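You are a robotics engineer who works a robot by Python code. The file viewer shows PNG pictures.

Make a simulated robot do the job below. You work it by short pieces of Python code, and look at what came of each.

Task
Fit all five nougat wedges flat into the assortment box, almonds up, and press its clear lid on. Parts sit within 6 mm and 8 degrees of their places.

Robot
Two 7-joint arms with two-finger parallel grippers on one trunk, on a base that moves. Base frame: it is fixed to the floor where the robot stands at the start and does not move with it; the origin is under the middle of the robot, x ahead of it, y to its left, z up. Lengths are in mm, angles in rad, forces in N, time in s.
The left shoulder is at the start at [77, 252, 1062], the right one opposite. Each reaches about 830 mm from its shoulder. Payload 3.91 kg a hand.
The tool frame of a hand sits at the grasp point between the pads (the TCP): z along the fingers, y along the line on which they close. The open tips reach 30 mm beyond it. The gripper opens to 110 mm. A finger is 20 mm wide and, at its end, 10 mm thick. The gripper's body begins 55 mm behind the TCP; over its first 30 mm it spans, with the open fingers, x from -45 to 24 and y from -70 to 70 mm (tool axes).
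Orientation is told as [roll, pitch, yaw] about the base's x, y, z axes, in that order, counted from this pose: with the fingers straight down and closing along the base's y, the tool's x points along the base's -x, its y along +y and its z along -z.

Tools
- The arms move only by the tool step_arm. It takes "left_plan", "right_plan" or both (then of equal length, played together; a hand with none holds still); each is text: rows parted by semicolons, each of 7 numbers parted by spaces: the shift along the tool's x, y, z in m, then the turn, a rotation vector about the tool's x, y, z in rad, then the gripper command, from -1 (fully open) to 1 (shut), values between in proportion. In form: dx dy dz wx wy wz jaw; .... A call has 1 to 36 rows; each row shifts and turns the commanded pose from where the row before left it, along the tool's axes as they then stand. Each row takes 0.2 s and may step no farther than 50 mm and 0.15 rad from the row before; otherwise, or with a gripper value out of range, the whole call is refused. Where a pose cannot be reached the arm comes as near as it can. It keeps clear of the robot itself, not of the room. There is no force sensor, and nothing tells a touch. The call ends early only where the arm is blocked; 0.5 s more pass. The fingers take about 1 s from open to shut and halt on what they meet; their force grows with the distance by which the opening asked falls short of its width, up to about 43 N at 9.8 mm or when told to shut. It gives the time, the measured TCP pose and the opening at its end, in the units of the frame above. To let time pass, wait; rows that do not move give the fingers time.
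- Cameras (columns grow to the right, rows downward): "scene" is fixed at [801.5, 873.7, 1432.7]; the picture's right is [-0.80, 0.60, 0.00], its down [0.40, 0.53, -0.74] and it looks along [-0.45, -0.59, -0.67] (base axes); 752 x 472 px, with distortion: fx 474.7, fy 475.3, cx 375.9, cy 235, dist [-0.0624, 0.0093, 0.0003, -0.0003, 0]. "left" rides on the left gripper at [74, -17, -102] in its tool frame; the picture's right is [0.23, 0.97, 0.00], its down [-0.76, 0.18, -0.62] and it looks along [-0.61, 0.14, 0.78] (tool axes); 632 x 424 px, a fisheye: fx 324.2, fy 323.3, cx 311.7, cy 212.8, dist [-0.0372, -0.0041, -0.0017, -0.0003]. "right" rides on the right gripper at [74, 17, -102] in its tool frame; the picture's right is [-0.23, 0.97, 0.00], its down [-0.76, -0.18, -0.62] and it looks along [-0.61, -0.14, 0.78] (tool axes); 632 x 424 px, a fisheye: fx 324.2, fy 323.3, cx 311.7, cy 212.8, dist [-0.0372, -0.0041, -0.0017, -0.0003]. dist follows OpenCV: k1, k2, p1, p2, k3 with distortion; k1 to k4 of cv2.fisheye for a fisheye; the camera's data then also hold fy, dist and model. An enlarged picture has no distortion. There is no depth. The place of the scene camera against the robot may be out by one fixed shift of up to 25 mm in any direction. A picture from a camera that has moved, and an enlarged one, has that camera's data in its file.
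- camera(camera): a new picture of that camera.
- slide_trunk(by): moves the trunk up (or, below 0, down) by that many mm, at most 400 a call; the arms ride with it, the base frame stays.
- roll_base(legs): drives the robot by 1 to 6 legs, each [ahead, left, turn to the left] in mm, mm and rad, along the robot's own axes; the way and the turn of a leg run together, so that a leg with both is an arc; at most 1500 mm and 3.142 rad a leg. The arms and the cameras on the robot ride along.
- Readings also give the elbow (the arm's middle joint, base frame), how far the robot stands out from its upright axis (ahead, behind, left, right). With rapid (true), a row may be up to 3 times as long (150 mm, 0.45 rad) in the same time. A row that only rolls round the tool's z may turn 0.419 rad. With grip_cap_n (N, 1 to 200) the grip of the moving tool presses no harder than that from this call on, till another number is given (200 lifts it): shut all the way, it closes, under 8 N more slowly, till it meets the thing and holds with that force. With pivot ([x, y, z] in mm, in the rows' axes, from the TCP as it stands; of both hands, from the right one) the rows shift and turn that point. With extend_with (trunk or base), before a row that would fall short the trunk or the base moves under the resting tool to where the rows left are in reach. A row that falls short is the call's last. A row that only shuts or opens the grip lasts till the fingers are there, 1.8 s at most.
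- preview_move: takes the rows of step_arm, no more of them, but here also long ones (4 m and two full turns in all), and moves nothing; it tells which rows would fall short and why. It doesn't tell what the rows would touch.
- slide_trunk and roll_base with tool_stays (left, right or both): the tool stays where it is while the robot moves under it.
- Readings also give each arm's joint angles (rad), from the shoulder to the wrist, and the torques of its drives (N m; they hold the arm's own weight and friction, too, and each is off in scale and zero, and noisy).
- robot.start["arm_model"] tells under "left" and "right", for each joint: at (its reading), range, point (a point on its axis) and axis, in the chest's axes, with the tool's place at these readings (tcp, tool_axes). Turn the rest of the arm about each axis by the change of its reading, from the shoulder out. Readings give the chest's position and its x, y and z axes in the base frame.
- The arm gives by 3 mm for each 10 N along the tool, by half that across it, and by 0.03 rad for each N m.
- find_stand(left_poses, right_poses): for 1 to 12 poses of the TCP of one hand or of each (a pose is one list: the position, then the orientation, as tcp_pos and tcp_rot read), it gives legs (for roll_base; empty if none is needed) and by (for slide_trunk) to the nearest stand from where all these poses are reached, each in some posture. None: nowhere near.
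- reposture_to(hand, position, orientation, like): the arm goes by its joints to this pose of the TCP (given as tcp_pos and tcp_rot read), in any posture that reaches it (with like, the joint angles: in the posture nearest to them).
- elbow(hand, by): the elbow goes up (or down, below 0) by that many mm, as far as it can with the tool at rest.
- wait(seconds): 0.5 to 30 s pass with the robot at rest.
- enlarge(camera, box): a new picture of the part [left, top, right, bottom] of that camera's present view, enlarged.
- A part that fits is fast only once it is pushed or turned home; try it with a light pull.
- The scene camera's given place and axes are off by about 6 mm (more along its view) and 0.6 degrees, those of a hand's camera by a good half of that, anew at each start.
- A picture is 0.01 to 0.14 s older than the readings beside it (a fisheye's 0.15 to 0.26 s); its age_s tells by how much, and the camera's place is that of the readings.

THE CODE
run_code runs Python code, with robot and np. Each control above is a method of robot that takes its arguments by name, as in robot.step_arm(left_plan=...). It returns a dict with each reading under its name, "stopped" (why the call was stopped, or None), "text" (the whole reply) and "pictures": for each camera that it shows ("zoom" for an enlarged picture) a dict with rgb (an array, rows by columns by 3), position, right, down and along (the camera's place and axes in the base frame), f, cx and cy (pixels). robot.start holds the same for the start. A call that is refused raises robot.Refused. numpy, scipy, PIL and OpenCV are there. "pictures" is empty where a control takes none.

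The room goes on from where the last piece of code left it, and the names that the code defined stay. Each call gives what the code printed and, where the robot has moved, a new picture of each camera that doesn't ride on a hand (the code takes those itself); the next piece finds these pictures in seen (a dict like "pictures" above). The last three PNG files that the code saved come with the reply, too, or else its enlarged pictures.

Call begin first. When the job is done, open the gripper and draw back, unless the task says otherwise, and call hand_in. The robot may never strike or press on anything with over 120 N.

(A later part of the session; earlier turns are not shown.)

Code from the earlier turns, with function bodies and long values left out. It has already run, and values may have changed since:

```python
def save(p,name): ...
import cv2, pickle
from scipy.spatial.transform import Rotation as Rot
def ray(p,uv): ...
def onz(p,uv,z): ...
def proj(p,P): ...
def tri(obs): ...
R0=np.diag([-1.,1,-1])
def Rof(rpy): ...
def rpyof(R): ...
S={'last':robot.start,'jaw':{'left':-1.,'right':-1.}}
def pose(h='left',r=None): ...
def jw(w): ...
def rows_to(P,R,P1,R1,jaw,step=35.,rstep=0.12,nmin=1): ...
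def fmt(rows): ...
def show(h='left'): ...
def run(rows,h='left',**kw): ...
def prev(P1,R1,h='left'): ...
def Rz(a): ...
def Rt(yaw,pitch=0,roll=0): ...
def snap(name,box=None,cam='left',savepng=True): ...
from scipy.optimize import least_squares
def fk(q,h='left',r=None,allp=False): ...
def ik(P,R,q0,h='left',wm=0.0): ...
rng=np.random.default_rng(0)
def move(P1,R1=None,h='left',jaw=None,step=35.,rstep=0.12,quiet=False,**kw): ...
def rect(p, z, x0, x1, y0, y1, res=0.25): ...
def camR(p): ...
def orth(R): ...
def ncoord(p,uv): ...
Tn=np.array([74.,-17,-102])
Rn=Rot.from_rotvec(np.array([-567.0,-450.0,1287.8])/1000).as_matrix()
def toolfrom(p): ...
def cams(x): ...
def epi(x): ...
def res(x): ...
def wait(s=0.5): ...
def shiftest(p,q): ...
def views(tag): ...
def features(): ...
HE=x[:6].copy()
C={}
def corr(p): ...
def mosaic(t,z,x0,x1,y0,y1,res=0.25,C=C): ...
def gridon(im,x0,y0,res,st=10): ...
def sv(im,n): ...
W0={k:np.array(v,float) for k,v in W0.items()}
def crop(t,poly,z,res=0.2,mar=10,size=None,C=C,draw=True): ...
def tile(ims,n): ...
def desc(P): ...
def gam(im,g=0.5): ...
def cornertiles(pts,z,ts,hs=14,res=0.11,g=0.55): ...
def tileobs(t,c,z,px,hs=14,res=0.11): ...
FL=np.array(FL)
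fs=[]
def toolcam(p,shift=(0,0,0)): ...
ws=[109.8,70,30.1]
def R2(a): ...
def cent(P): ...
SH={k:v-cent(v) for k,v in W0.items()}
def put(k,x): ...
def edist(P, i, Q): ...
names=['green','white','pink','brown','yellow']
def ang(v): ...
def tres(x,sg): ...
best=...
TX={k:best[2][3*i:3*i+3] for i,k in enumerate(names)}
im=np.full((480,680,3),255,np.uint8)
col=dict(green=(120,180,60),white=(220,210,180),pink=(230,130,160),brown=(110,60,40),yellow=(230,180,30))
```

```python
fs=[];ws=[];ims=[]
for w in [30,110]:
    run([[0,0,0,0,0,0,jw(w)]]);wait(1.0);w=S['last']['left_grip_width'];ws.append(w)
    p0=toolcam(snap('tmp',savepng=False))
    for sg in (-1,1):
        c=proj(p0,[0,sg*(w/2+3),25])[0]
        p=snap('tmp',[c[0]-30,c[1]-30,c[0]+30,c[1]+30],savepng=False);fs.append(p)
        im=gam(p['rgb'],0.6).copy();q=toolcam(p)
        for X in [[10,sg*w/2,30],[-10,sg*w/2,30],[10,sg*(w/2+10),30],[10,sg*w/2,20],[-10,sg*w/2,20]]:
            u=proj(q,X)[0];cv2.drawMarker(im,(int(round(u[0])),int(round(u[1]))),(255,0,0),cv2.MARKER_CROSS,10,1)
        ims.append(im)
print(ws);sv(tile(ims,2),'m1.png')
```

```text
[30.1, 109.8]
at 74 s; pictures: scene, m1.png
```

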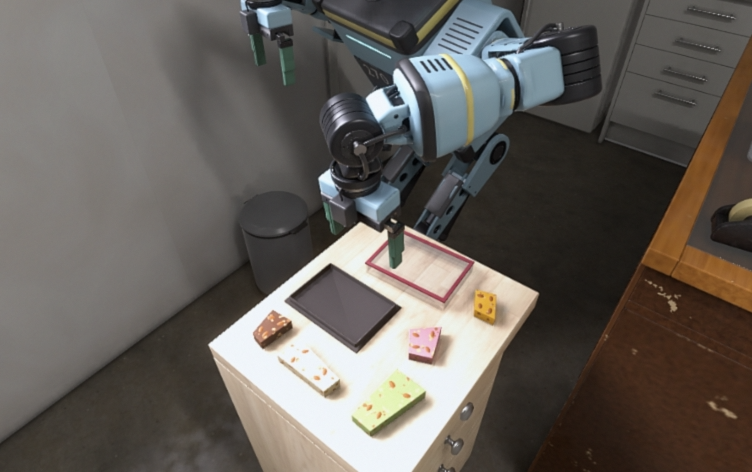

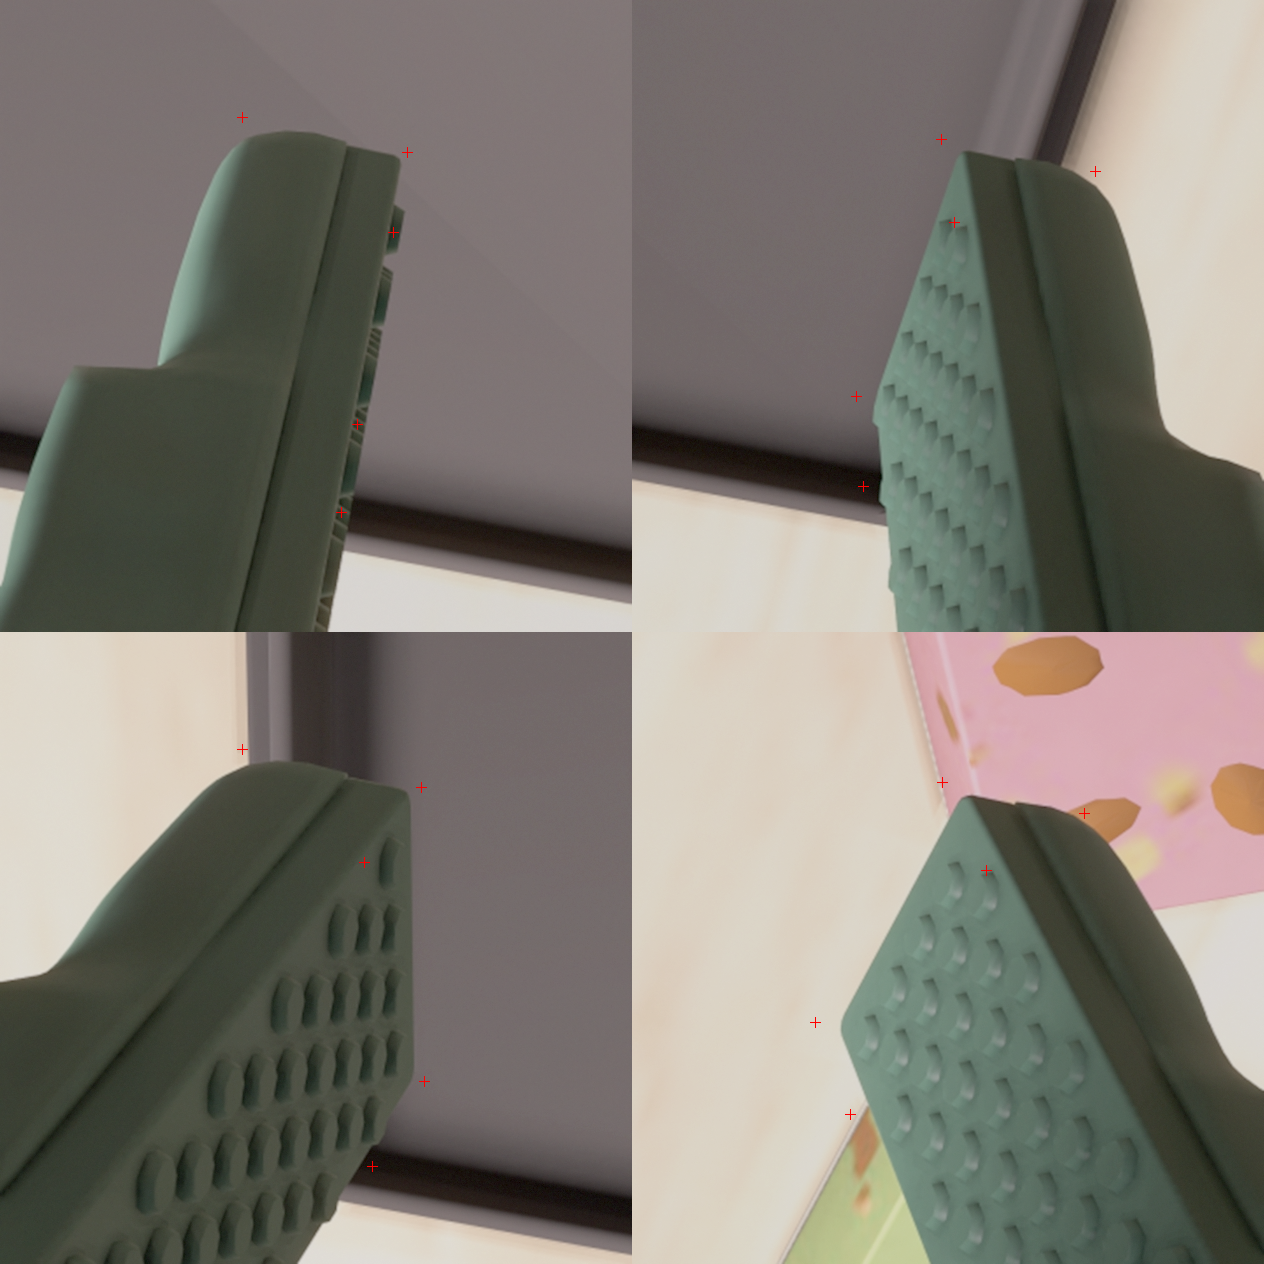

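```python
ZT=821.0;ZTAB=801.0
def R3(a): return Rz(a)
def warp_local(p,Pw,Rw,hs,res=0.2):
    g=np.arange(-hs,hs,res);Y,X=np.meshgrid(g,g)
    P=np.c_[X.ravel(),Y.ravel(),np.zeros(X.size)]@Rw.T+Pw
    uv=proj(p,P).astype(np.float32)
    return cv2.remap(p['rgb'],uv[:,0].reshape(X.shape),uv[:,1].reshape(X.shape),cv2.INTER_CUBIC,borderValue=(0,0,0))
sift2=cv2.SIFT_create(contrastThreshold=0.012)
def feats(im,hs,poly,inset,res=0.2):
    g=cv2.cvtColor(im,cv2.COLOR_RGB2GRAY);out=[]
    m=cv2.erode((im.sum(2)>0).astype(np.uint8),np.ones((13,13)))
    g2=np.clip(128+1.2*(im[...,0].astype(float)-im[...,1]),0,255).astype(np.uint8)
    for ch,gg in enumerate([g,g2]):
        kp,de=sift2.detectAndCompute(gg,m)
        for q,d in zip(kp,de if de is not None else []):
            L=np.array([-hs+q.pt[1]*res,-hs+q.pt[0]*res])
            if max(edist(poly,i,L)[0] for i in range(4))<-inset: out.append((L,d,q.size,q.angle,ch))
    return out
TM={};HS={k:np.abs(SH[k]).max()+8 for k in SH}
for k,ts in dict(yellow='giad',pink='jeai',green='jed',white='bfk',brown='fbk').items():
    c=cent(W0[k]);TM[k]=[]
    for t in ts:
        im=mosaic(t,ZT,c[0]-HS[k],c[0]+HS[k],c[1]-HS[k],c[1]+HS[k],0.2)
        TM[k]+=feats(im,HS[k],SH[k],2.0)
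    print(k,len(TM[k]))
def locate(k,ps,Pw,Rw,gate=8,dof=6,iters=2,zprior=None):
    Pw=np.array(Pw,float)
    for it in range(iters):
        obs=[]
        TL=np.array([f[0] for f in TM[k]]);TD=np.array([f[1] for f in TM[k]]);TS=np.array([f[2:] for f in TM[k]])
        for p in ps:
            im=warp_local(p,Pw,Rw,HS[k])
            for L,d,sz,an,ch in feats(im,HS[k],SH[k],-gate/2 if it==0 else 2.0):
                ok=(np.linalg.norm(TL-L,axis=1)<(gate if it==0 else 1.5))&(TS[:,2]==ch)&(abs((TS[:,1]-an+180)%360-180)<20)&(abs(np.log(TS[:,0]/sz))<0.25)
                if not ok.any(): continue
                D=np.linalg.norm(TD-d,axis=1);D[~ok]=1e4;j=D.argmin()
                if D[j]<220: obs.append((p,np.r_[TL[j],0],proj(p,Pw+Rw@np.r_[L,0])[0]))
        if len(obs)<6: print('few matches',len(obs));return None
        O_=np.array([o[0]['position'] for o in obs]);D_=np.array([ray(o[0],o[2])[0] for o in obs]);L_=np.array([o[1] for o in obs])
        def ap(x):
            if dof==6: return Pw+x[:3],Rot.from_rotvec(x[3:]/100).as_matrix()@Rw
            if dof==4: return Pw+x[:3],Rz(x[3]/100)@Rw
            return Pw+np.r_[x[:2],0],Rz(x[2]/100)@Rw
        def f(x):
            P,R=ap(x);return np.cross(L_@R.T+P-O_,D_).ravel()
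        s=least_squares(f,np.zeros(dof),loss='soft_l1',f_scale=0.5);s=least_squares(f,s.x,loss='cauchy',f_scale=0.12)
        Pw,Rw=ap(s.x);e=np.linalg.norm(s.fun.reshape(-1,3),axis=1)
    print('  locate',k,'n',len(obs),'inl',int((e<0.3).sum()),'med %.2f'%np.median(e),'P',Pw,'rpy(deg)',np.degrees(Rot.from_matrix(Rw).as_euler('xyz')))
    return Pw,Rw
def look(Ps,mar=12,name='tmp',cam='left'):
    p0=corr(snap('tmp0',savepng=False));uv=proj(p0,Ps);lo=uv.min(0)-mar;hi=uv.max(0)+mar
    lo=np.maximum(lo,0);hi=np.minimum(hi,[632,424])
    return corr(snap(name,[*lo,*hi],savepng=False))
def wpts(k,P,R,dz=0): return np.c_[SH[k],np.full(4,dz)]@R.T+P
def draw(im,p,Ps,colr=(0,255,255),closed=True):
    cv2.polylines(im,[(proj(p,Ps)*16).astype(np.int32)],closed,colr,1,cv2.LINE_AA,4)
WP={k:(np.r_[cent(W0[k]),ZT],np.eye(3)) for k in W0}
BOX=np.array([537.86,413.81,np.arctan2(*((FL[0]+FL[3]-FL[1]-FL[2])[1::-1]))]);print(BOX)
def target(k,B=None):
    B=BOX if B is None else B
    return B[:2]+R2(B[2])@TX[k][:2],B[2]+TX[k][2]
def graspdef(k,i,j,off):
    P=SH[k];a=P[(i+1)%4]-P[i];b=P[j]-P[(j+1)%4];d=a/np.linalg.norm(a)+b/np.linalg.norm(b);d/=np.linalg.norm(d);n=np.array([-d[1],d[0]])
    def cut(s):
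        return [(P[e]+(P[(e+1)%4]-P[e])*((s-P[e]@d)/((P[(e+1)%4]-P[e])@d)))@n for e in (i,j)]
    if abs(np.subtract(*cut(1)))>abs(np.subtract(*cut(0))): d=-d;n=-n   # d points to the narrow side
    c=cut(off-10);return d*off+n*np.mean(c),ang(d),abs(c[0]-c[1])
GD={'yellow':graspdef('yellow',0,2,0),'brown':graspdef('brown',0,2,7),'pink':graspdef('pink',1,3,7),'green':graspdef('green',0,2,0),'white':graspdef('white',1,3,0)}
for k in GD: print(k,GD[k],target(k))
k='yellow';g,a,w=GD[k];yaw=(a+np.pi/2)%np.pi-np.pi/2;print(yaw)
move([450,520,930],Rt(0.5),jaw=jw(56),quiet=True)
move(np.r_[WP[k][0][:2]+g,880],Rt(yaw));wait(0.8);show()
p=look(wpts(k,*WP[k]),30);L=locate(k,[p],*WP[k]);L3=locate(k,[p],*WP[k],dof=3);print(WP[k][0])
im=p['rgb'].copy();draw(im,p,wpts(k,*WP[k]));sv(im,'m1.png')
```

```text
yellow 283
pink 484
green 979
white 667
brown 393
[537.86 413.81  -1.33]
yellow (array([ 0.31, -0.37]), np.float64(0.7060440310963301), np.float64(34.543247072234806)) (array([518.38, 387.78]), np.float64(-0.3360613962143093))
brown (array([ 3.67, -6.34]), np.float64(-1.3434567069999028), np.float64(57.328611166284695)) (array([511.69, 423.05]), np.float64(-0.10594779635077711))
pink (array([ 6.49, -3.24]), np.float64(-0.7285665513255603), np.float64(53.65218071464034)) (array([564.13, 413.84]), np.float64(-5.335383233931253))
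green (array([3.48, 0.68]), np.float64(1.762442269409083), np.float64(98.22845716698068)) (array([529.06, 464.65]), np.float64(-3.096163891794049))
white (array([-0.29,  3.27]), np.float64(-3.0529475729755156), np.float64(98.1022508971713)) (array([554.18, 360.97]), np.float64(-4.565012485560933))
0.7060440310963303
t 76.3 left [347.3, 571.4, 881.6] [-0.002, 0.001, 0.708] w 55.9 q [0.035, 1.253, 0.813, 1.909, 1.391, -1.899, 0.819] stopped None
t 77.1 left [347.4, 571.3, 881.5] [-0.001, 0.003, 0.708] w 55.9 q [0.035, 1.257, 0.812, 1.908, 1.393, -1.899, 0.819] stopped None
  locate yellow n 38 inl 34 med 0.08 P [347.82 570.8  820.82] rpy(deg) [-0.15  0.53 -0.17]
  locate yellow n 43 inl 39 med 0.11 P [347.76 570.76 821.  ] rpy(deg) [ 0.    0.   -0.11]
[348.06 571.12 821.  ]
at 77 s; pictures: scene, m1.png
```

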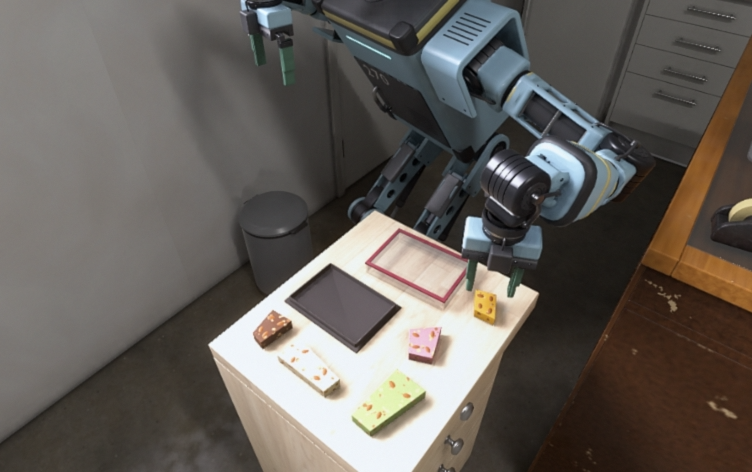

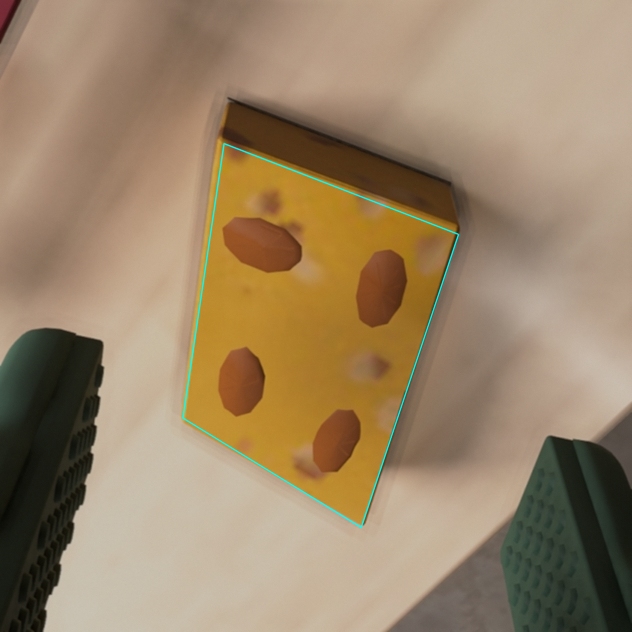

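```python
def rel(d,dyaw=0,jaw=None,n=1,h='left',step=35.,**kw):
    P,R=pose(h);jaw=S['jaw'][h] if jaw is None else jaw
    return run(rows_to(P,R,P+np.array(d,float),Rz(dyaw)@R,jaw,step,0.12,n),h,**kw)
def grip(j,h='left',**kw): return run([[0,0,0,0,0,0,j]],h,**kw)
def inhand(k,guess=None,dof=6):
    P,R=pose();t,Q=guess
    p=look(wpts(k,P+R@t,R@Q),25);P,R=p['tool']
    L=locate(k,[p],P+R@t,R@Q,dof=dof)
    t2,Q2=R.T@(L[0]-P),R.T@L[1]
    print('  in hand',t2,'change',t2-t,np.degrees(Rot.from_matrix(Q2@Q.T).as_rotvec()))
    return (t2,Q2),p,L
print(S['last']['left_elbow'])
P,R=p['tool'];tgt=np.r_[L3[0][:2]+g,837.5]
rel(tgt-P,n=4);wait(0.5);show()
P,R=pose();H=(R.T@(L3[0]-P),R.T@L3[1])
H,p,L=inhand(k,H)
grip(1,grip_cap_n=14);wait(0.5);show()
H,p,L=inhand(k,H)
rel([0,0,50],n=4);wait(0.6);show()
H,p,L=inhand(k,H)
im=p['rgb'].copy();draw(im,p,wpts(k,*L));sv(im,'m1.png')
```

```text
[53.2, 576.8, 980.6]
t 78.8 left [346.8, 571.0, 837.9] [-0.001, 0.003, 0.708] w 55.9 q [-0.089, 1.248, 0.78, 1.909, 1.365, -1.749, 0.815] stopped None
  locate yellow n 15 inl 15 med 0.07 P [347.44 570.59 821.22] rpy(deg) [-0.12 -0.24  0.06]
  in hand [-0.17 -0.05 16.06] change [ 0.46  0.74 -0.84] [ 0.23 -0.1  -0.14]
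t 81.1 left [346.8, 571.0, 837.9] [-0.001, 0.003, 0.708] w 35.3 q [-0.087, 1.248, 0.78, 1.909, 1.365, -1.749, 0.815] stopped None
  locate yellow n 16 inl 14 med 0.06 P [347.04 571.58 820.94] rpy(deg) [ 0.1  -0.17 -0.34]
  in hand [-0.47  0.94 16.33] change [-0.31  0.99  0.27] [-0.22 -0.1   0.4 ]
t 83.0 left [346.7, 570.3, 886.4] [-0.001, 0.003, 0.708] w 35.3 q [-0.044, 1.283, 0.871, 1.913, 1.426, -1.876, 0.833] stopped None
  locate yellow n 11 inl 11 med 0.05 P [346.57 570.87 871.52] rpy(deg) [-1.25 -1.82 -0.38]
  in hand [-0.15  0.86 15.83] change [ 0.33 -0.08 -0.5 ] [ 2.12 -0.37  0.08]
at 83 s; pictures: scene, m1.png
```

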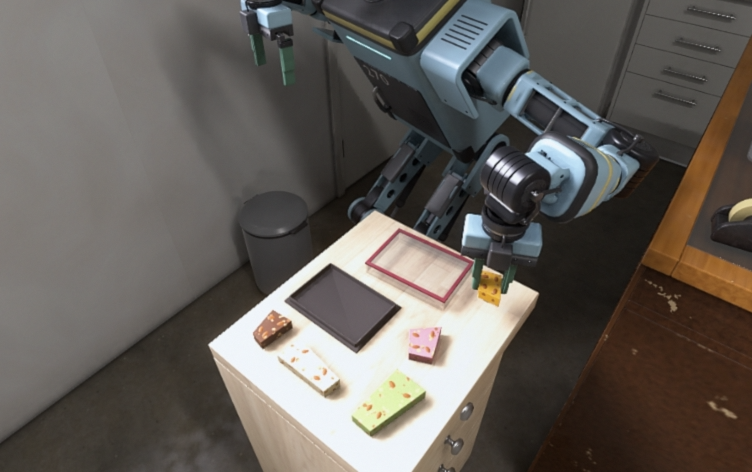

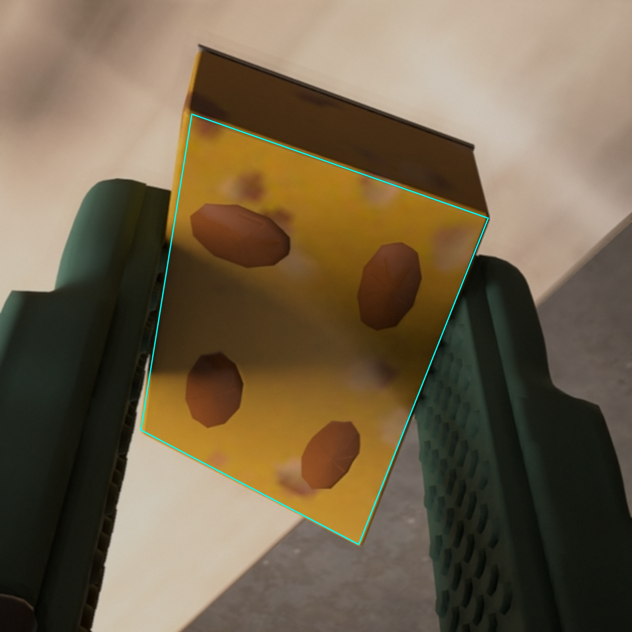

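```python
from scipy.ndimage import map_coordinates,gaussian_filter1d
def bpts(B,hl,hw,z): return np.c_[np.array([[hl,hw],[-hl,hw],[-hl,-hw],[hl,-hw]])@R2(B[2]).T+B[:2],np.full(4,z)]
FH=(84.75,59.7)
def fitbox(ps,B,rngmm=4,verbose=True):
    B=np.array(B,float)
    for it in range(2):
        obs=[]
        for p in ps:
            img=p['rgb'].astype(float);cl=R2(-B[2])@(p['position'][:2]-B[:2]);cz=p['position'][2]
            for ax in (0,1):
                for sg in (1,-1):
                    # the outermost of the flange's top and bottom edges, skipped where the wall would hide it
                    def onp(h,z): return sg*cl[ax]+(h-sg*cl[ax])*(cz-803.7)/(cz-z)
                    z=803.7 if onp(FH[ax],803.7)>onp(FH[ax],801.2) else 801.2
                    if onp(FH[ax]-6,812)>FH[ax]-1.0: continue
                    for s_ in np.arange(-FH[1-ax]+4,FH[1-ax]-3,3.):
                        ts=np.arange(-rngmm,rngmm,0.05) if it==0 else np.arange(-1.6,1.6,0.05)
                        Lc=np.zeros((len(ts),2));Lc[:,ax]=sg*(FH[ax]+ts);Lc[:,1-ax]=s_
                        Pw=np.c_[Lc@R2(B[2]).T+B[:2],np.full(len(ts),z)];uv=proj(p,Pw)
                        if uv.min()<2 or uv[:,0].max()>img.shape[1]-3 or uv[:,1].max()>img.shape[0]-3: continue
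                        c=np.stack([map_coordinates(img[...,j],uv[:,::-1].T,order=1) for j in range(3)],1)
                        v=c.mean(1);gd=gaussian_filter1d(v,3,order=1);j=gd.argmax()
                        if j<14 or j>len(ts)-15: continue
                        i_,o_=c[j-14],c[j+14]
                        if not(o_[0]>o_[1]>o_[2] and o_.mean()>1.4*i_.mean() and o_[0]-o_[2]>8 and o_[2]>0.55*o_[0] and i_[0]>=i_[1]-1 and abs(i_[0]-i_[2])<16): continue
                        obs.append((ax,sg,*Pw[j,:2]))
        ob=np.array(obs);ax=ob[:,0].astype(int)
        def f(b):
            Lc=(ob[:,2:]-b[:2])@R2(b[2]/100);return np.r_[ob[:,1]*Lc[np.arange(len(ob)),ax]-np.array(FH)[ax],(b-[B[0],B[1],B[2]*100])*0.02]
        s=least_squares(f,[B[0],B[1],B[2]*100],loss='cauchy',f_scale=0.25);B=np.r_[s.x[:2],s.x[2]/100];e=s.fun[:-3]
    if verbose: print('  box',B[:2],'%.4f'%B[2],{(a,g):(int(((ax==a)&(ob[:,1]==g)).sum()),round(float(np.median(e[(ax==a)&(ob[:,1]==g)])),2)) for a in (0,1) for g in (1,-1) if ((ax==a)&(ob[:,1]==g)).any()})
    return B
for t in 'abfhk': fitbox([C[t+j] for j in '2345'],BOX)
def yawof(R): return np.arctan2(R[1,0],R[0,0])
def wrap(a): return (a+np.pi)%(2*np.pi)-np.pi
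def level(H,R):
    # the in-hand pose with the wedge taken as level in the tool
    a=yawof(R@H[1]);y=rpyof(R)[2];return H[0],Rt(y).T@Rz(a)
def toolfor(k,H,ztop,B=None):
    c,a=target(k,B);y=a-yawof(R0@H[1]);R=Rt(y);return np.r_[c,ztop]-R@H[0],R,wrap(y)
H=(np.array([-0.4,0.9,16.3]),level(H,pose()[1])[1]);H,p,L=inhand(k,H,dof=3)
Pt,Rtg,y=toolfor(k,H,837);print(Pt,y)
move(np.r_[Pt[:2],895],Rtg,step=25);move(Pt,Rtg,step=12);wait(0.8);show()
def survey(k,H,dof=3):
    H,p,L=inhand(k,H,dof=dof)
    ps=[corr(snap('tmp',b,savepng=False)) for b in [[100,0,320,220],[300,0,520,220],[100,90,320,310],[300,90,520,310]]]
    pw=corr(snap('tmp',[110,0,520,300],savepng=False))
    B=fitbox(ps,BOX)
    c,a=target(k,B);err=np.r_[c-L[0][:2],wrap(a-yawof(L[1]))]
    print('  to go: dx dy',err[:2],'dyaw %.4f'%err[2],'top z %.1f'%L[0][2])
    im=gam(pw['rgb'],0.7).copy();draw(im,pw,bpts(B,*FH,803.7));draw(im,pw,bpts(B,76.2,51.2,812),(255,255,0));draw(im,pw,wpts(k,*L),(255,0,0))
    return H,L,B,err,im,ps
H,L,B,err,im,ps=survey(k,H);sv(im,'m1.png')
```

```text
box [537.63 413.81] -1.3312 {(0, -1): (76, -0.0), (1, 1): (37, 0.35), (1, -1): (59, 0.1)}
  box [538.03 413.78] -1.3278 {(0, 1): (31, 0.29), (0, -1): (45, 0.1), (1, 1): (76, 0.1), (1, -1): (52, 0.4)}
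  box [537.92 413.9 ] -1.3304 {(0, 1): (43, 0.4), (0, -1): (46, 0.14), (1, 1): (103, 0.05), (1, -1): (50, 0.65)}
  box [537.56 413.93] -1.3297 {(0, 1): (4, 0.2), (0, -1): (36, -0.0), (1, 1): (16, 0.55), (1, -1): (75, 0.01)}
  box [537.91 413.73] -1.3308 {(0, 1): (36, 0.31), (0, -1): (52, 0.09), (1, 1): (80, 0.09), (1, -1): (59, 0.36)}
  locate yellow n 10 inl 9 med 0.09 P [346.73 571.07 871.05] rpy(deg) [-0.18  0.1  -0.4 ]
  in hand [-0.4   0.91 16.3 ] change [-0.    0.01 -0.  ] [-0.    0.    0.01]
[518.34 386.78 853.3 ] 0.3794129454222426
t 85.6 left [519.7, 387.3, 896.0] [-0.004, 0.003, 0.381] w 35.3 q [-0.34, 2.168, 0.728, 1.719, 1.901, -1.271, 0.922] stopped None
t 86.7 left [518.5, 387.1, 852.5] [0.002, -0.003, 0.381] w 35.3 q [-0.414, 2.175, 0.695, 1.737, 1.847, -1.169, 0.949] stopped None
t 87.5 left [518.5, 387.4, 853.0] [0.002, -0.004, 0.381] w 35.3 q [-0.412, 2.173, 0.695, 1.735, 1.847, -1.171, 0.949] stopped None
  locate yellow n 16 inl 14 med 0.06 P [518.55 388.09 837.26] rpy(deg) [  0.27  -0.1  -19.15]
  in hand [-0.51  0.95 16.3 ] change [-0.1   0.03  0.  ] [-0.    0.   -0.03]
  box [538.42 413.31] -1.3306 {(0, 1): (70, -0.0), (1, -1): (103, 0.0)}
  to go: dx dy [ 0.36 -0.79] dyaw -0.0026 top z 837.3
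at 88 s; pictures: scene, m1.png
```

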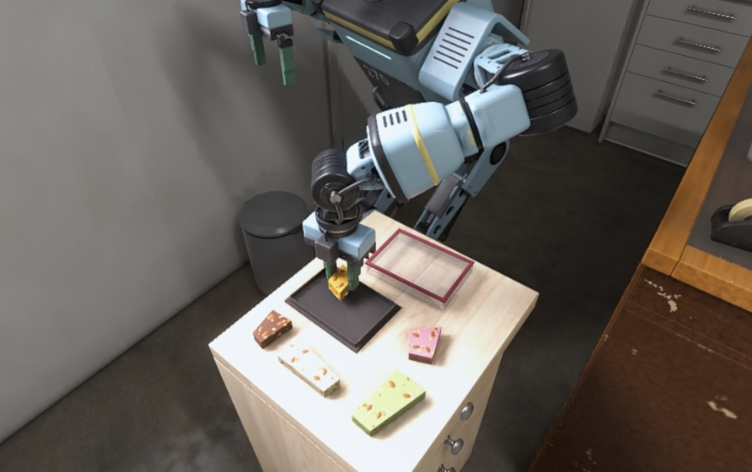

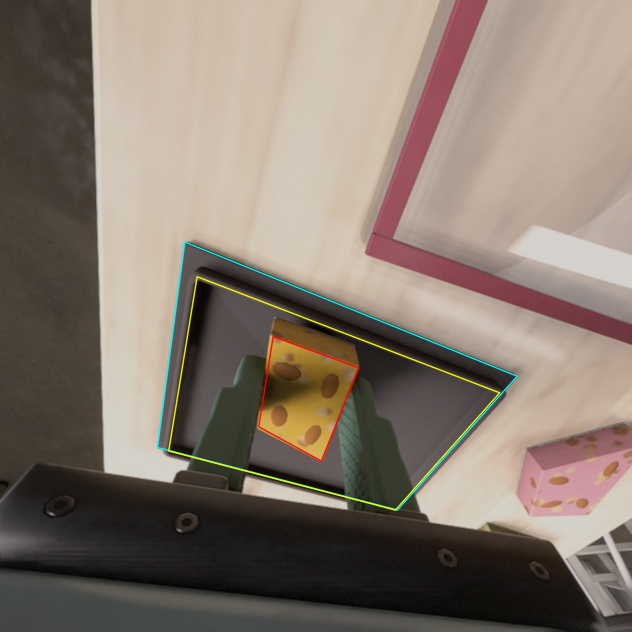

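```python
rel([err[0],err[1],-12.3],err[2],n=4);wait(0.8);show()
H,L,B,err,im,ps=survey(k,H);print(S['last']['left_joint torques'])
p=look(wpts(k,*L),45);sv(gam(p['rgb'],0.6),'m1.png')
```

```text
t 89.4 left [518.2, 386.2, 841.1] [0.0, -0.003, 0.381] w 35.3 q [-0.44, 2.182, 0.691, 1.728, 1.84, -1.143, 0.949] stopped None
  locate yellow n 13 inl 12 med 0.08 P [518.41 387.31 825.27] rpy(deg) [  0.17  -0.12 -19.2 ]
  in hand [-0.5   0.93 16.3 ] change [ 0.01 -0.01 -0.  ] [ 0.   -0.    0.13]
  box [537.25 413.45] -1.3288 {(0, 1): (68, -0.0), (1, -1): (95, 0.0)}
  to go: dx dy [-0.62  0.09] dyaw 0.0001 top z 825.3
[14.74, 5.37, 7.13, -2.02, 0.0, 0.11, 0.02]
at 89 s; pictures: scene, m1.png
```

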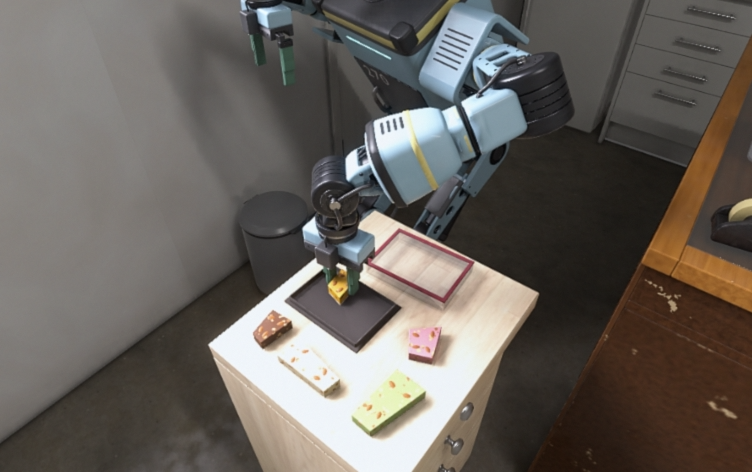

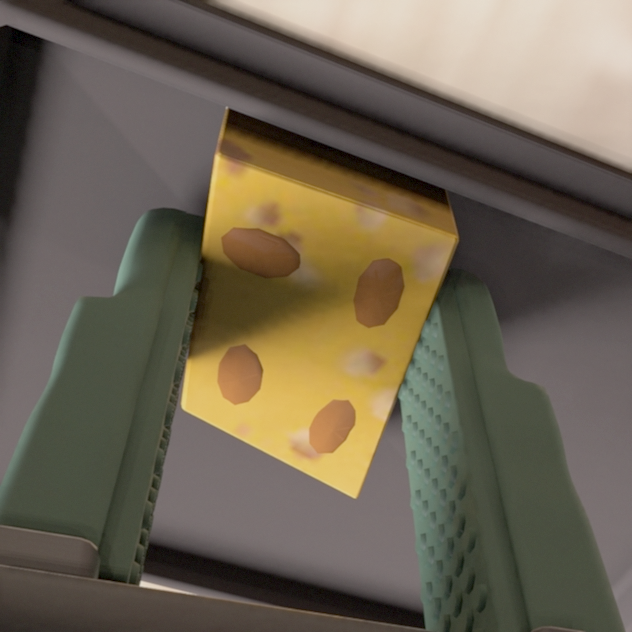

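```python
rel([-0.4,0,-1.6],n=2);wait(0.6);show();print(S['last']['left_joint torques'])
H,L,B,err,im,ps=survey(k,H)
grip(jw(44));wait(0.5);show()
H2,p,L=inhand(k,H,dof=4)
rel([0,0,70],n=4);wait(0.8);show()
def check(ks):
    ps=[corr(snap('tmp',b,savepng=False)) for b in [[130,0,330,200],[290,0,490,200],[130,90,330,290],[290,90,490,290]]]
    B=fitbox(ps,BOX);out={}
    for k in ks:
        c,a=target(k,B);P=np.r_[c,823.7];p=look(wpts(k,P,Rz(a)),12)
        L=locate(k,[p]+ps,P,Rz(a),dof=4)
        if L is None: continue
        out[k]=L;print(k,'off in box frame',R2(-B[2])@(L[0][:2]-c),'deg %.2f'%np.degrees(wrap(yawof(L[1])-a)),'z %.1f'%L[0][2])
    p=look(bpts(B,*FH,812),15)
    return B,out,p
B,out,p=check(['yellow']);sv(gam(p['rgb'],0.7),'m1.png')
```

```text
t 90.5 left [518.0, 386.2, 841.1] [0.0, -0.004, 0.381] w 35.3 q [-0.44, 2.18, 0.691, 1.73, 1.84, -1.141, 0.951] stopped None
[14.02, 4.77, 6.36, -1.79, -0.06, -0.14, -0.01]
  locate yellow n 14 inl 12 med 0.09 P [518.21 387.29 825.24] rpy(deg) [  0.17  -0.2  -19.19]
  in hand [-0.5   0.91 16.3 ] change [-0.   -0.02  0.  ] [0.   0.   0.01]
  box [537.24 413.49] -1.3294 {(0, 1): (68, -0.0), (1, -1): (97, -0.0)}
  to go: dx dy [-0.44  0.16] dyaw -0.0007 top z 825.2
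t 91.6 left [518.2, 386.0, 838.4] [0.003, 0.0, 0.375] w 44.0 q [-0.445, 2.182, 0.689, 1.728, 1.84, -1.14, 0.946] stopped None
  locate yellow n 19 inl 18 med 0.08 P [518.53 387.24 825.25] rpy(deg) [  0.16   0.09 -19.47]
  in hand [-0.91  0.96 14.18] change [-0.41  0.04 -2.12] [-0.    0.   -0.11]
t 93.8 left [517.6, 386.4, 909.3] [0.003, 0.0, 0.375] w 44.0 q [-0.302, 2.171, 0.717, 1.73, 1.915, -1.29, 0.92] stopped None
  box [537.8  413.61] -1.3305 {(0, 1): (68, -0.0), (1, -1): (95, 0.0)}
  locate yellow n 161 inl 142 med 0.08 P [518.75 387.46 825.12] rpy(deg) [  0.     0.   -19.54]
yellow off in box frame [0.23 0.4 ] deg -0.25 z 825.1
at 94 s; pictures: scene, m1.png
```

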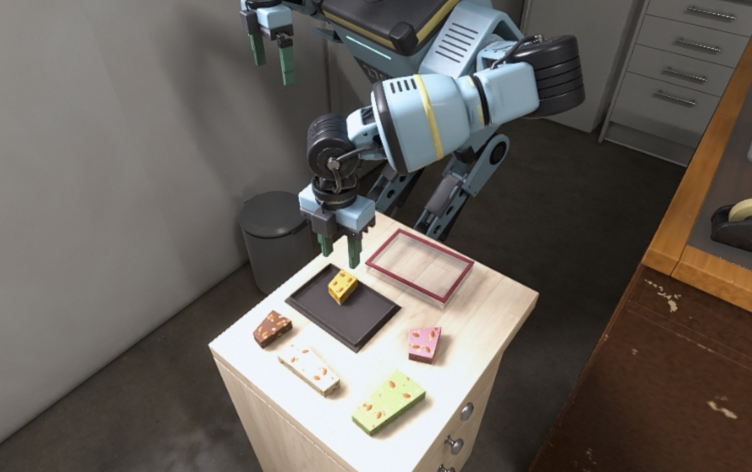

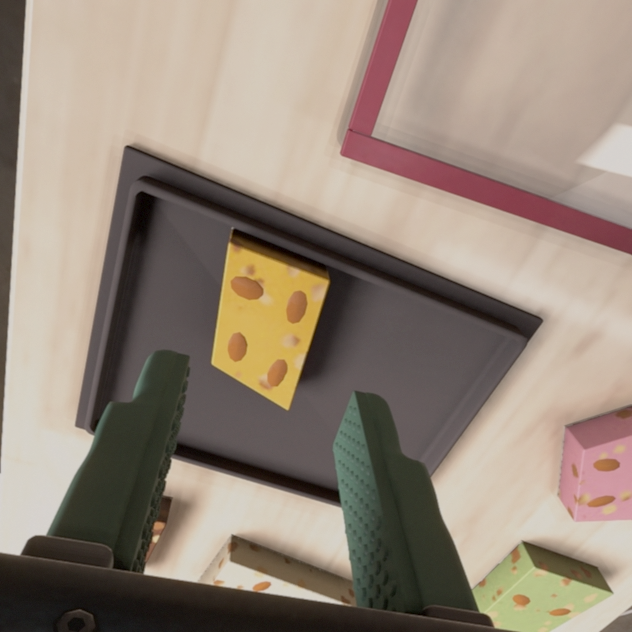

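```python
ZIN=825.1
def hover(k,yaw,wopen,z=885):
    g,a,w=GD[k];P,R=pose()
    c=WP[k][0][:2]+g
    y0=rpyof(R)[2];n=int(np.ceil(abs(yaw-y0)/2.0))
    for i in range(1,n+1):
        move(np.r_[P[:2]+(c-P[:2])*i/n,max(P[2],905)],Rt(y0+(yaw-y0)*i/n),jaw=jw(wopen),quiet=True)
    move(np.r_[c,z],Rt(yaw),step=15,quiet=True);wait(0.8);show()
    p=look(wpts(k,*WP[k]),30);L=locate(k,[p],*WP[k],dof=3);print(WP[k][0])
    im=p['rgb'].copy();draw(im,p,wpts(k,*L));return p,L,im
def pick(k,p,L,depth,force=14):
    g=GD[k][0];P,R=p['tool'];tgt=np.r_[L[0][:2]+g,ZT-depth+30]
    d=tgt-P;rel([d[0],d[1],d[2]+16],n=3);wait(0.6)
    P,R=pose();H=(R.T@(L[0]-P),R.T@L[1]);H,p,L=inhand(k,H,dof=4)
    P,R=p['tool'];d=np.r_[L[0][:2]+g,L[0][2]*0.5+ZT*0.5-depth+30]-P;print('last step',d)
    rel(d,n=3);wait(0.6);show()
    P,R=pose();H=(R.T@(L[0]-P),R.T@L[1]);H,p,L=inhand(k,H,dof=4);im0=p['rgb'].copy()
    grip(1,grip_cap_n=force);wait(0.5);show()
    H,p,L=inhand(k,H,dof=4)
    rel([0,0,12],n=2);rel([0,0,43],n=3);wait(0.6);show()
    inhand(k,H,dof=6)
    H,p,L=inhand(k,H,dof=4)
    im=p['rgb'].copy();draw(im,p,wpts(k,*L));draw(im,p,wpts(k,*L,dz=-20),(255,0,0));return H,tile([im0,im],2)
k='brown';p,L,im=hover(k,GD[k][1],78);sv(im,'m1.png')
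```

```text
t 98.8 left [667.6, 386.6, 885.4] [0.004, 0.005, -1.343] w 77.9 q [-0.747, 2.552, 0.997, 0.885, 2.007, -1.389, -1.15] stopped None
  locate brown n 87 inl 70 med 0.10 P [664.59 393.24 821.  ] rpy(deg) [ 0.   0.  -0.2]
[663.76 392.3  821.  ]
at 99 s; pictures: scene, m1.png
```

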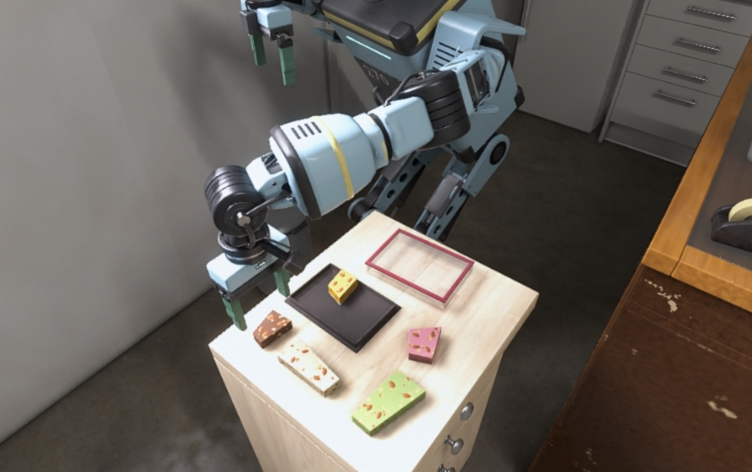

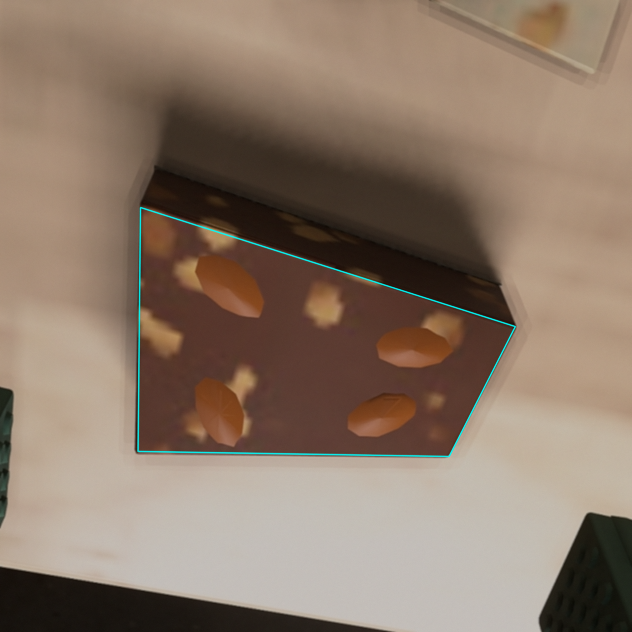

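```python
H,im=pick(k,p,L,10.0);sv(im,'m1.png')
```

```text
locate brown n 71 inl 56 med 0.08 P [663.89 393.09 820.72] rpy(deg) [-0.02 -0.03 -0.05]
  in hand [ 6.44 -1.52 36.15] change [ 0.05 -1.03  0.63] [ 0.    0.   -0.18]
last step [  0.87  -0.27 -15.99]
t 102.2 left [667.2, 385.9, 840.6] [0.003, 0.005, -1.348] w 77.9 q [-0.826, 2.559, 0.993, 0.871, 2.0, -1.314, -1.161] stopped None
  locate brown n 57 inl 44 med 0.11 P [663.97 393.22 820.56] rpy(deg) [-0.08 -0.03 -0.01]
  in hand [ 7.12 -1.9  20.03] change [-0.52 -0.2   0.12] [ 0.    0.   -0.04]
t 104.7 left [667.2, 386.0, 840.6] [0.003, 0.003, -1.348] w 57.8 q [-0.826, 2.559, 0.993, 0.871, 2.0, -1.316, -1.161] stopped None
  locate brown n 40 inl 35 med 0.10 P [664.14 393.09 820.1 ] rpy(deg) [-0.14 -0.04 -0.15]
  in hand [ 6.88 -1.78 20.49] change [-0.24  0.13  0.45] [-0.   -0.    0.14]
t 107.4 left [668.4, 386.6, 895.7] [0.005, 0.003, -1.35] w 29.2 q [-0.735, 2.557, 1.002, 0.871, 2.009, -1.408, -1.162] stopped None
few matches 0
Traceback (most recent call last):
  File "code28", line 1, in <module>
    H,im=pick(k,p,L,10.0);sv(im,'m1.png')
         ~~~~^^^^^^^^^^^^
  File "code27", line 22, in pick
    inhand(k,H,dof=6)
    ~~~~~~^^^^^^^^^^^
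  File "code23", line 10, in inhand
    t2,Q2=R.T@(L[0]-P),R.T@L[1]
               ~^^^
TypeError: 'NoneType' object is not subscriptable
at 108 s; pictures: scene, 293_zoom.png, 297_zoom.png, 302_zoom.png
```

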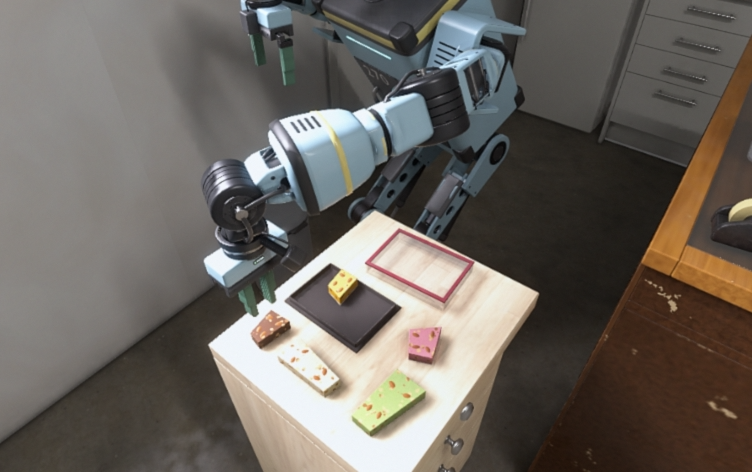

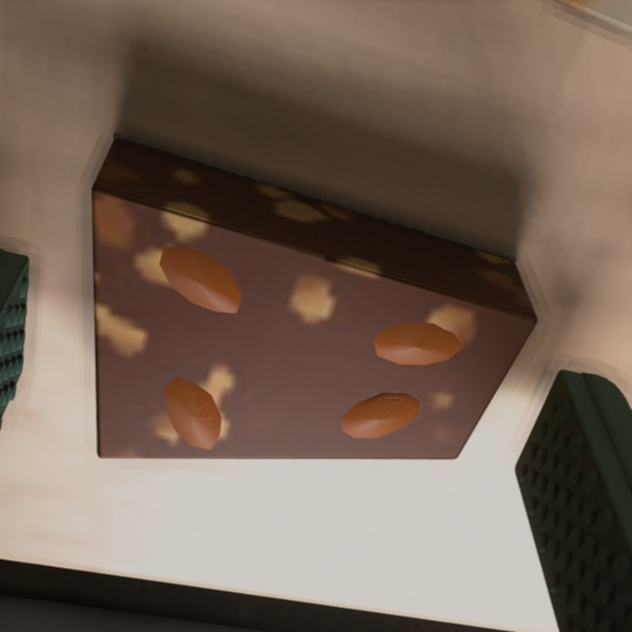

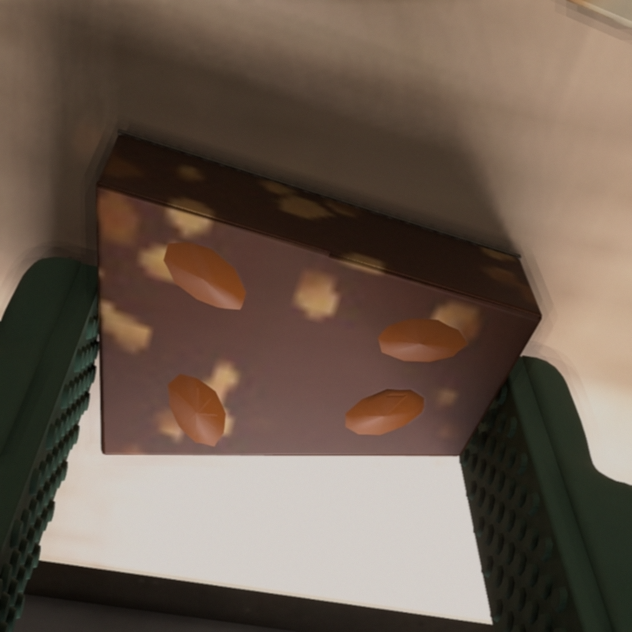

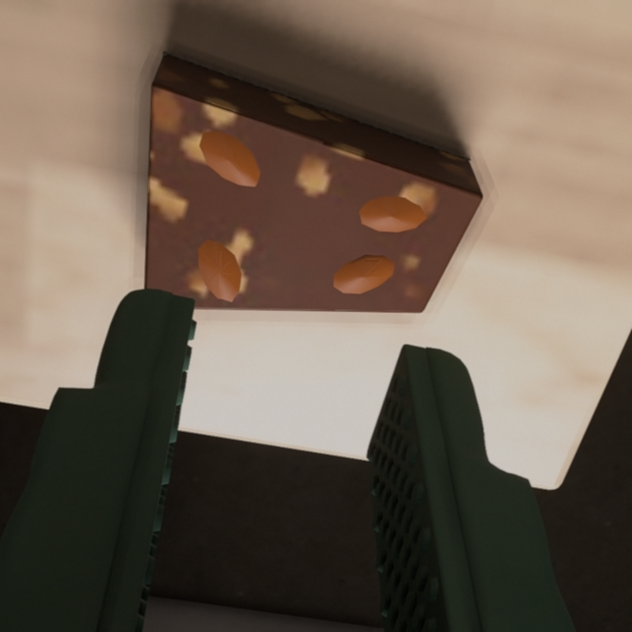

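```python
wait(0.5);show();wait(0.5);show()
grip(jw(78));wait(0.6);show()
p=look(wpts(k,*WP[k]),30);L=locate(k,[p],*WP[k],gate=15,dof=4);print(WP[k][0])
im=p['rgb'].copy();draw(im,p,wpts(k,*WP[k]));sv(im,'m1.png')
```

```text
t 109.5 left [668.4, 386.6, 895.6] [0.005, 0.003, -1.35] w 0.0 q [-0.735, 2.557, 1.002, 0.871, 2.009, -1.408, -1.162] stopped None
t 110.0 left [668.4, 386.6, 895.7] [0.005, 0.003, -1.35] w 0.0 q [-0.735, 2.557, 1.002, 0.871, 2.009, -1.408, -1.162] stopped None
t 111.8 left [668.4, 386.6, 895.6] [0.005, 0.003, -1.35] w 77.9 q [-0.735, 2.557, 1.002, 0.871, 2.009, -1.408, -1.162] stopped None
  locate brown n 92 inl 78 med 0.09 P [667.18 391.14 821.43] rpy(deg) [ 0.    0.   -0.98]
[663.76 392.3  821.  ]
at 112 s; pictures: scene, m1.png
```

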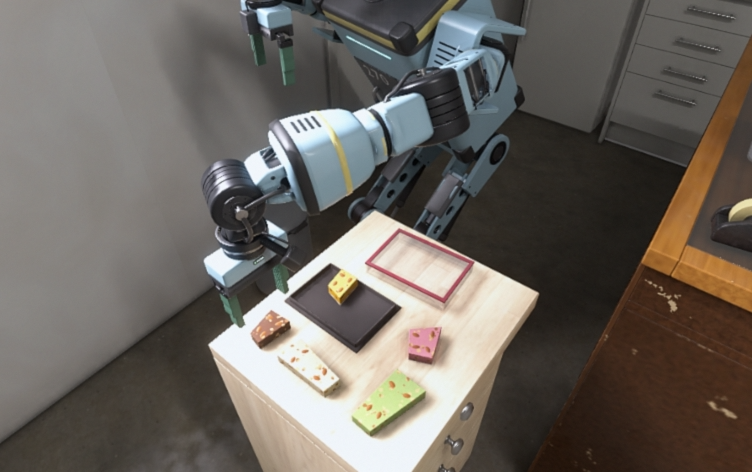

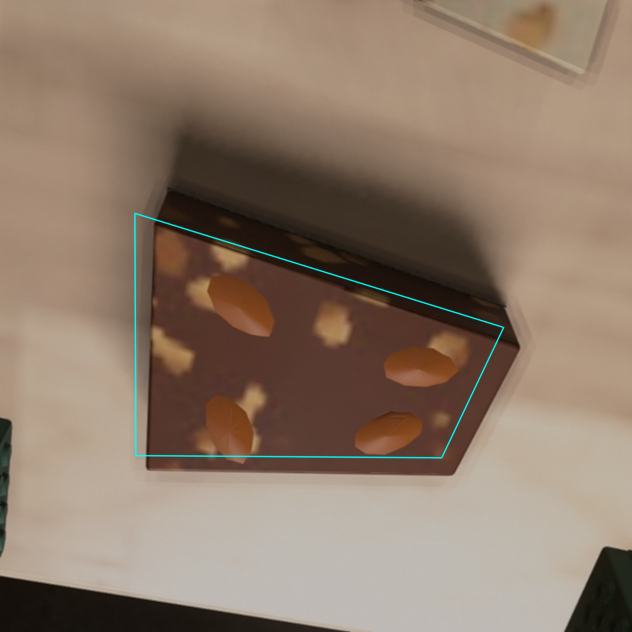

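```python
WP[k]=(np.r_[L[0][:2],ZT],L[1])
def descend(k,p,L,depth,gd=None):
    g,a,w=gd or GD[k];th=yawof(L[1]);g=R2(th)@g;P,R=p['tool'];tgt=np.r_[L[0][:2]+g,ZT-depth+30]
    dy=(a+th-rpyof(R)[2]+np.pi/2)%np.pi-np.pi/2
    d=tgt-P;rel([d[0],d[1],d[2]+16],dy,n=3);wait(0.6)
    P,R=pose();H=(R.T@(L[0]-P),R.T@L[1]);H,p,L=inhand(k,H,dof=4)
    P,R=p['tool'];d=np.r_[L[0][:2]+g,L[0][2]*0.5+ZT*0.5-depth+30]-P;print('last step',d)
    rel(d,n=3);wait(0.6);show()
    P,R=pose();H=(R.T@(L[0]-P),R.T@L[1]);H,p,L=inhand(k,H,dof=4)
    return H,p,L
H,p,L=descend(k,p,L,10.5)
ims=[]
def fixedshot():
    p=corr(snap('tmp',[215,90,405,280],savepng=False));return p
ims.append(fixedshot()['rgb'])
grip(1,grip_cap_n=14);wait(0.5);show();H,p,L=inhand(k,H,dof=6);ims.append(fixedshot()['rgb'])
rel([0,0,4],n=2)
for i in range(4):
    wait(0.5);show();H,p,L=inhand(k,H,dof=6)
    if i in(0,3): ims.append(fixedshot()['rgb'])
sv(gam(tile(ims,2),0.7),'m1.png')
```

```text
locate brown n 64 inl 52 med 0.09 P [666.5  390.38 821.03] rpy(deg) [ 0.03 -0.05 -0.89]
  in hand [ 6.92 -1.94 34.83] change [-0.06 -1.46  0.64] [ 0.    0.   -0.09]
last step [  0.26   0.09 -15.33]
t 115.0 left [671.6, 385.0, 841.4] [0.002, 0.003, -1.356] w 77.9 q [-0.846, 2.562, 1.047, 0.846, 1.962, -1.34, -1.171] stopped None
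  locate brown n 53 inl 39 med 0.10 P [667.12 390.58 820.9 ] rpy(deg) [ 0.08 -0.08 -0.8 ]
  in hand [ 6.77 -2.87 20.29] change [ 0.48  1.01 -0.09] [ 0.    0.   -0.04]
t 117.4 left [671.5, 385.1, 841.3] [0.002, 0.003, -1.356] w 57.9 q [-0.846, 2.562, 1.047, 0.846, 1.962, -1.339, -1.171] stopped None
  locate brown n 40 inl 36 med 0.09 P [668.08 390.73 820.92] rpy(deg) [-0.05  0.14 -1.2 ]
  in hand [ 6.57 -1.89 20.18] change [-0.2   0.98 -0.11] [ 0.25 -0.08  0.4 ]
t 118.6 left [670.4, 384.5, 844.9] [0.002, 0.003, -1.356] w 57.9 q [-0.84, 2.56, 1.047, 0.848, 1.962, -1.346, -1.169] stopped None
  locate brown n 37 inl 30 med 0.08 P [667.34 390.73 824.67] rpy(deg) [-0.31 -0.07 -1.14]
  in hand [ 6.47 -1.88 20.37] change [-0.09  0.01  0.2 ] [-0.09 -0.22 -0.11]
t 119.1 left [670.4, 384.5, 844.8] [0.002, 0.003, -1.356] w 57.9 q [-0.84, 2.56, 1.047, 0.848, 1.962, -1.346, -1.169] stopped None
  locate brown n 46 inl 37 med 0.13 P [667.36 390.74 824.55] rpy(deg) [-0.31  0.05 -1.17]
  in hand [ 6.47 -1.85 20.4 ] change [0.   0.03 0.02] [0.11 0.02 0.03]
t 119.6 left [670.4, 384.4, 844.8] [0.002, 0.003, -1.356] w 57.9 q [-0.84, 2.56, 1.047, 0.848, 1.962, -1.346, -1.169] stopped None
  locate brown n 46 inl 36 med 0.11 P [667.33 390.66 824.64] rpy(deg) [-0.09 -0.08 -1.18]
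  in hand [ 6.5  -1.87 20.31] change [ 0.03 -0.02 -0.09] [-0.18  0.19  0.02]
t 120.2 left [670.4, 384.4, 844.8] [0.002, 0.003, -1.356] w 57.9 q [-0.84, 2.56, 1.047, 0.848, 1.962, -1.346, -1.169] stopped None
  locate brown n 40 inl 37 med 0.09 P [667.31 390.69 824.68] rpy(deg) [-0.21 -0.05 -1.18]
  in hand [ 6.54 -1.88 20.27] change [ 0.03 -0.   -0.04] [ 0.06 -0.11 -0.  ]
at 120 s; pictures: scene, m1.png
```

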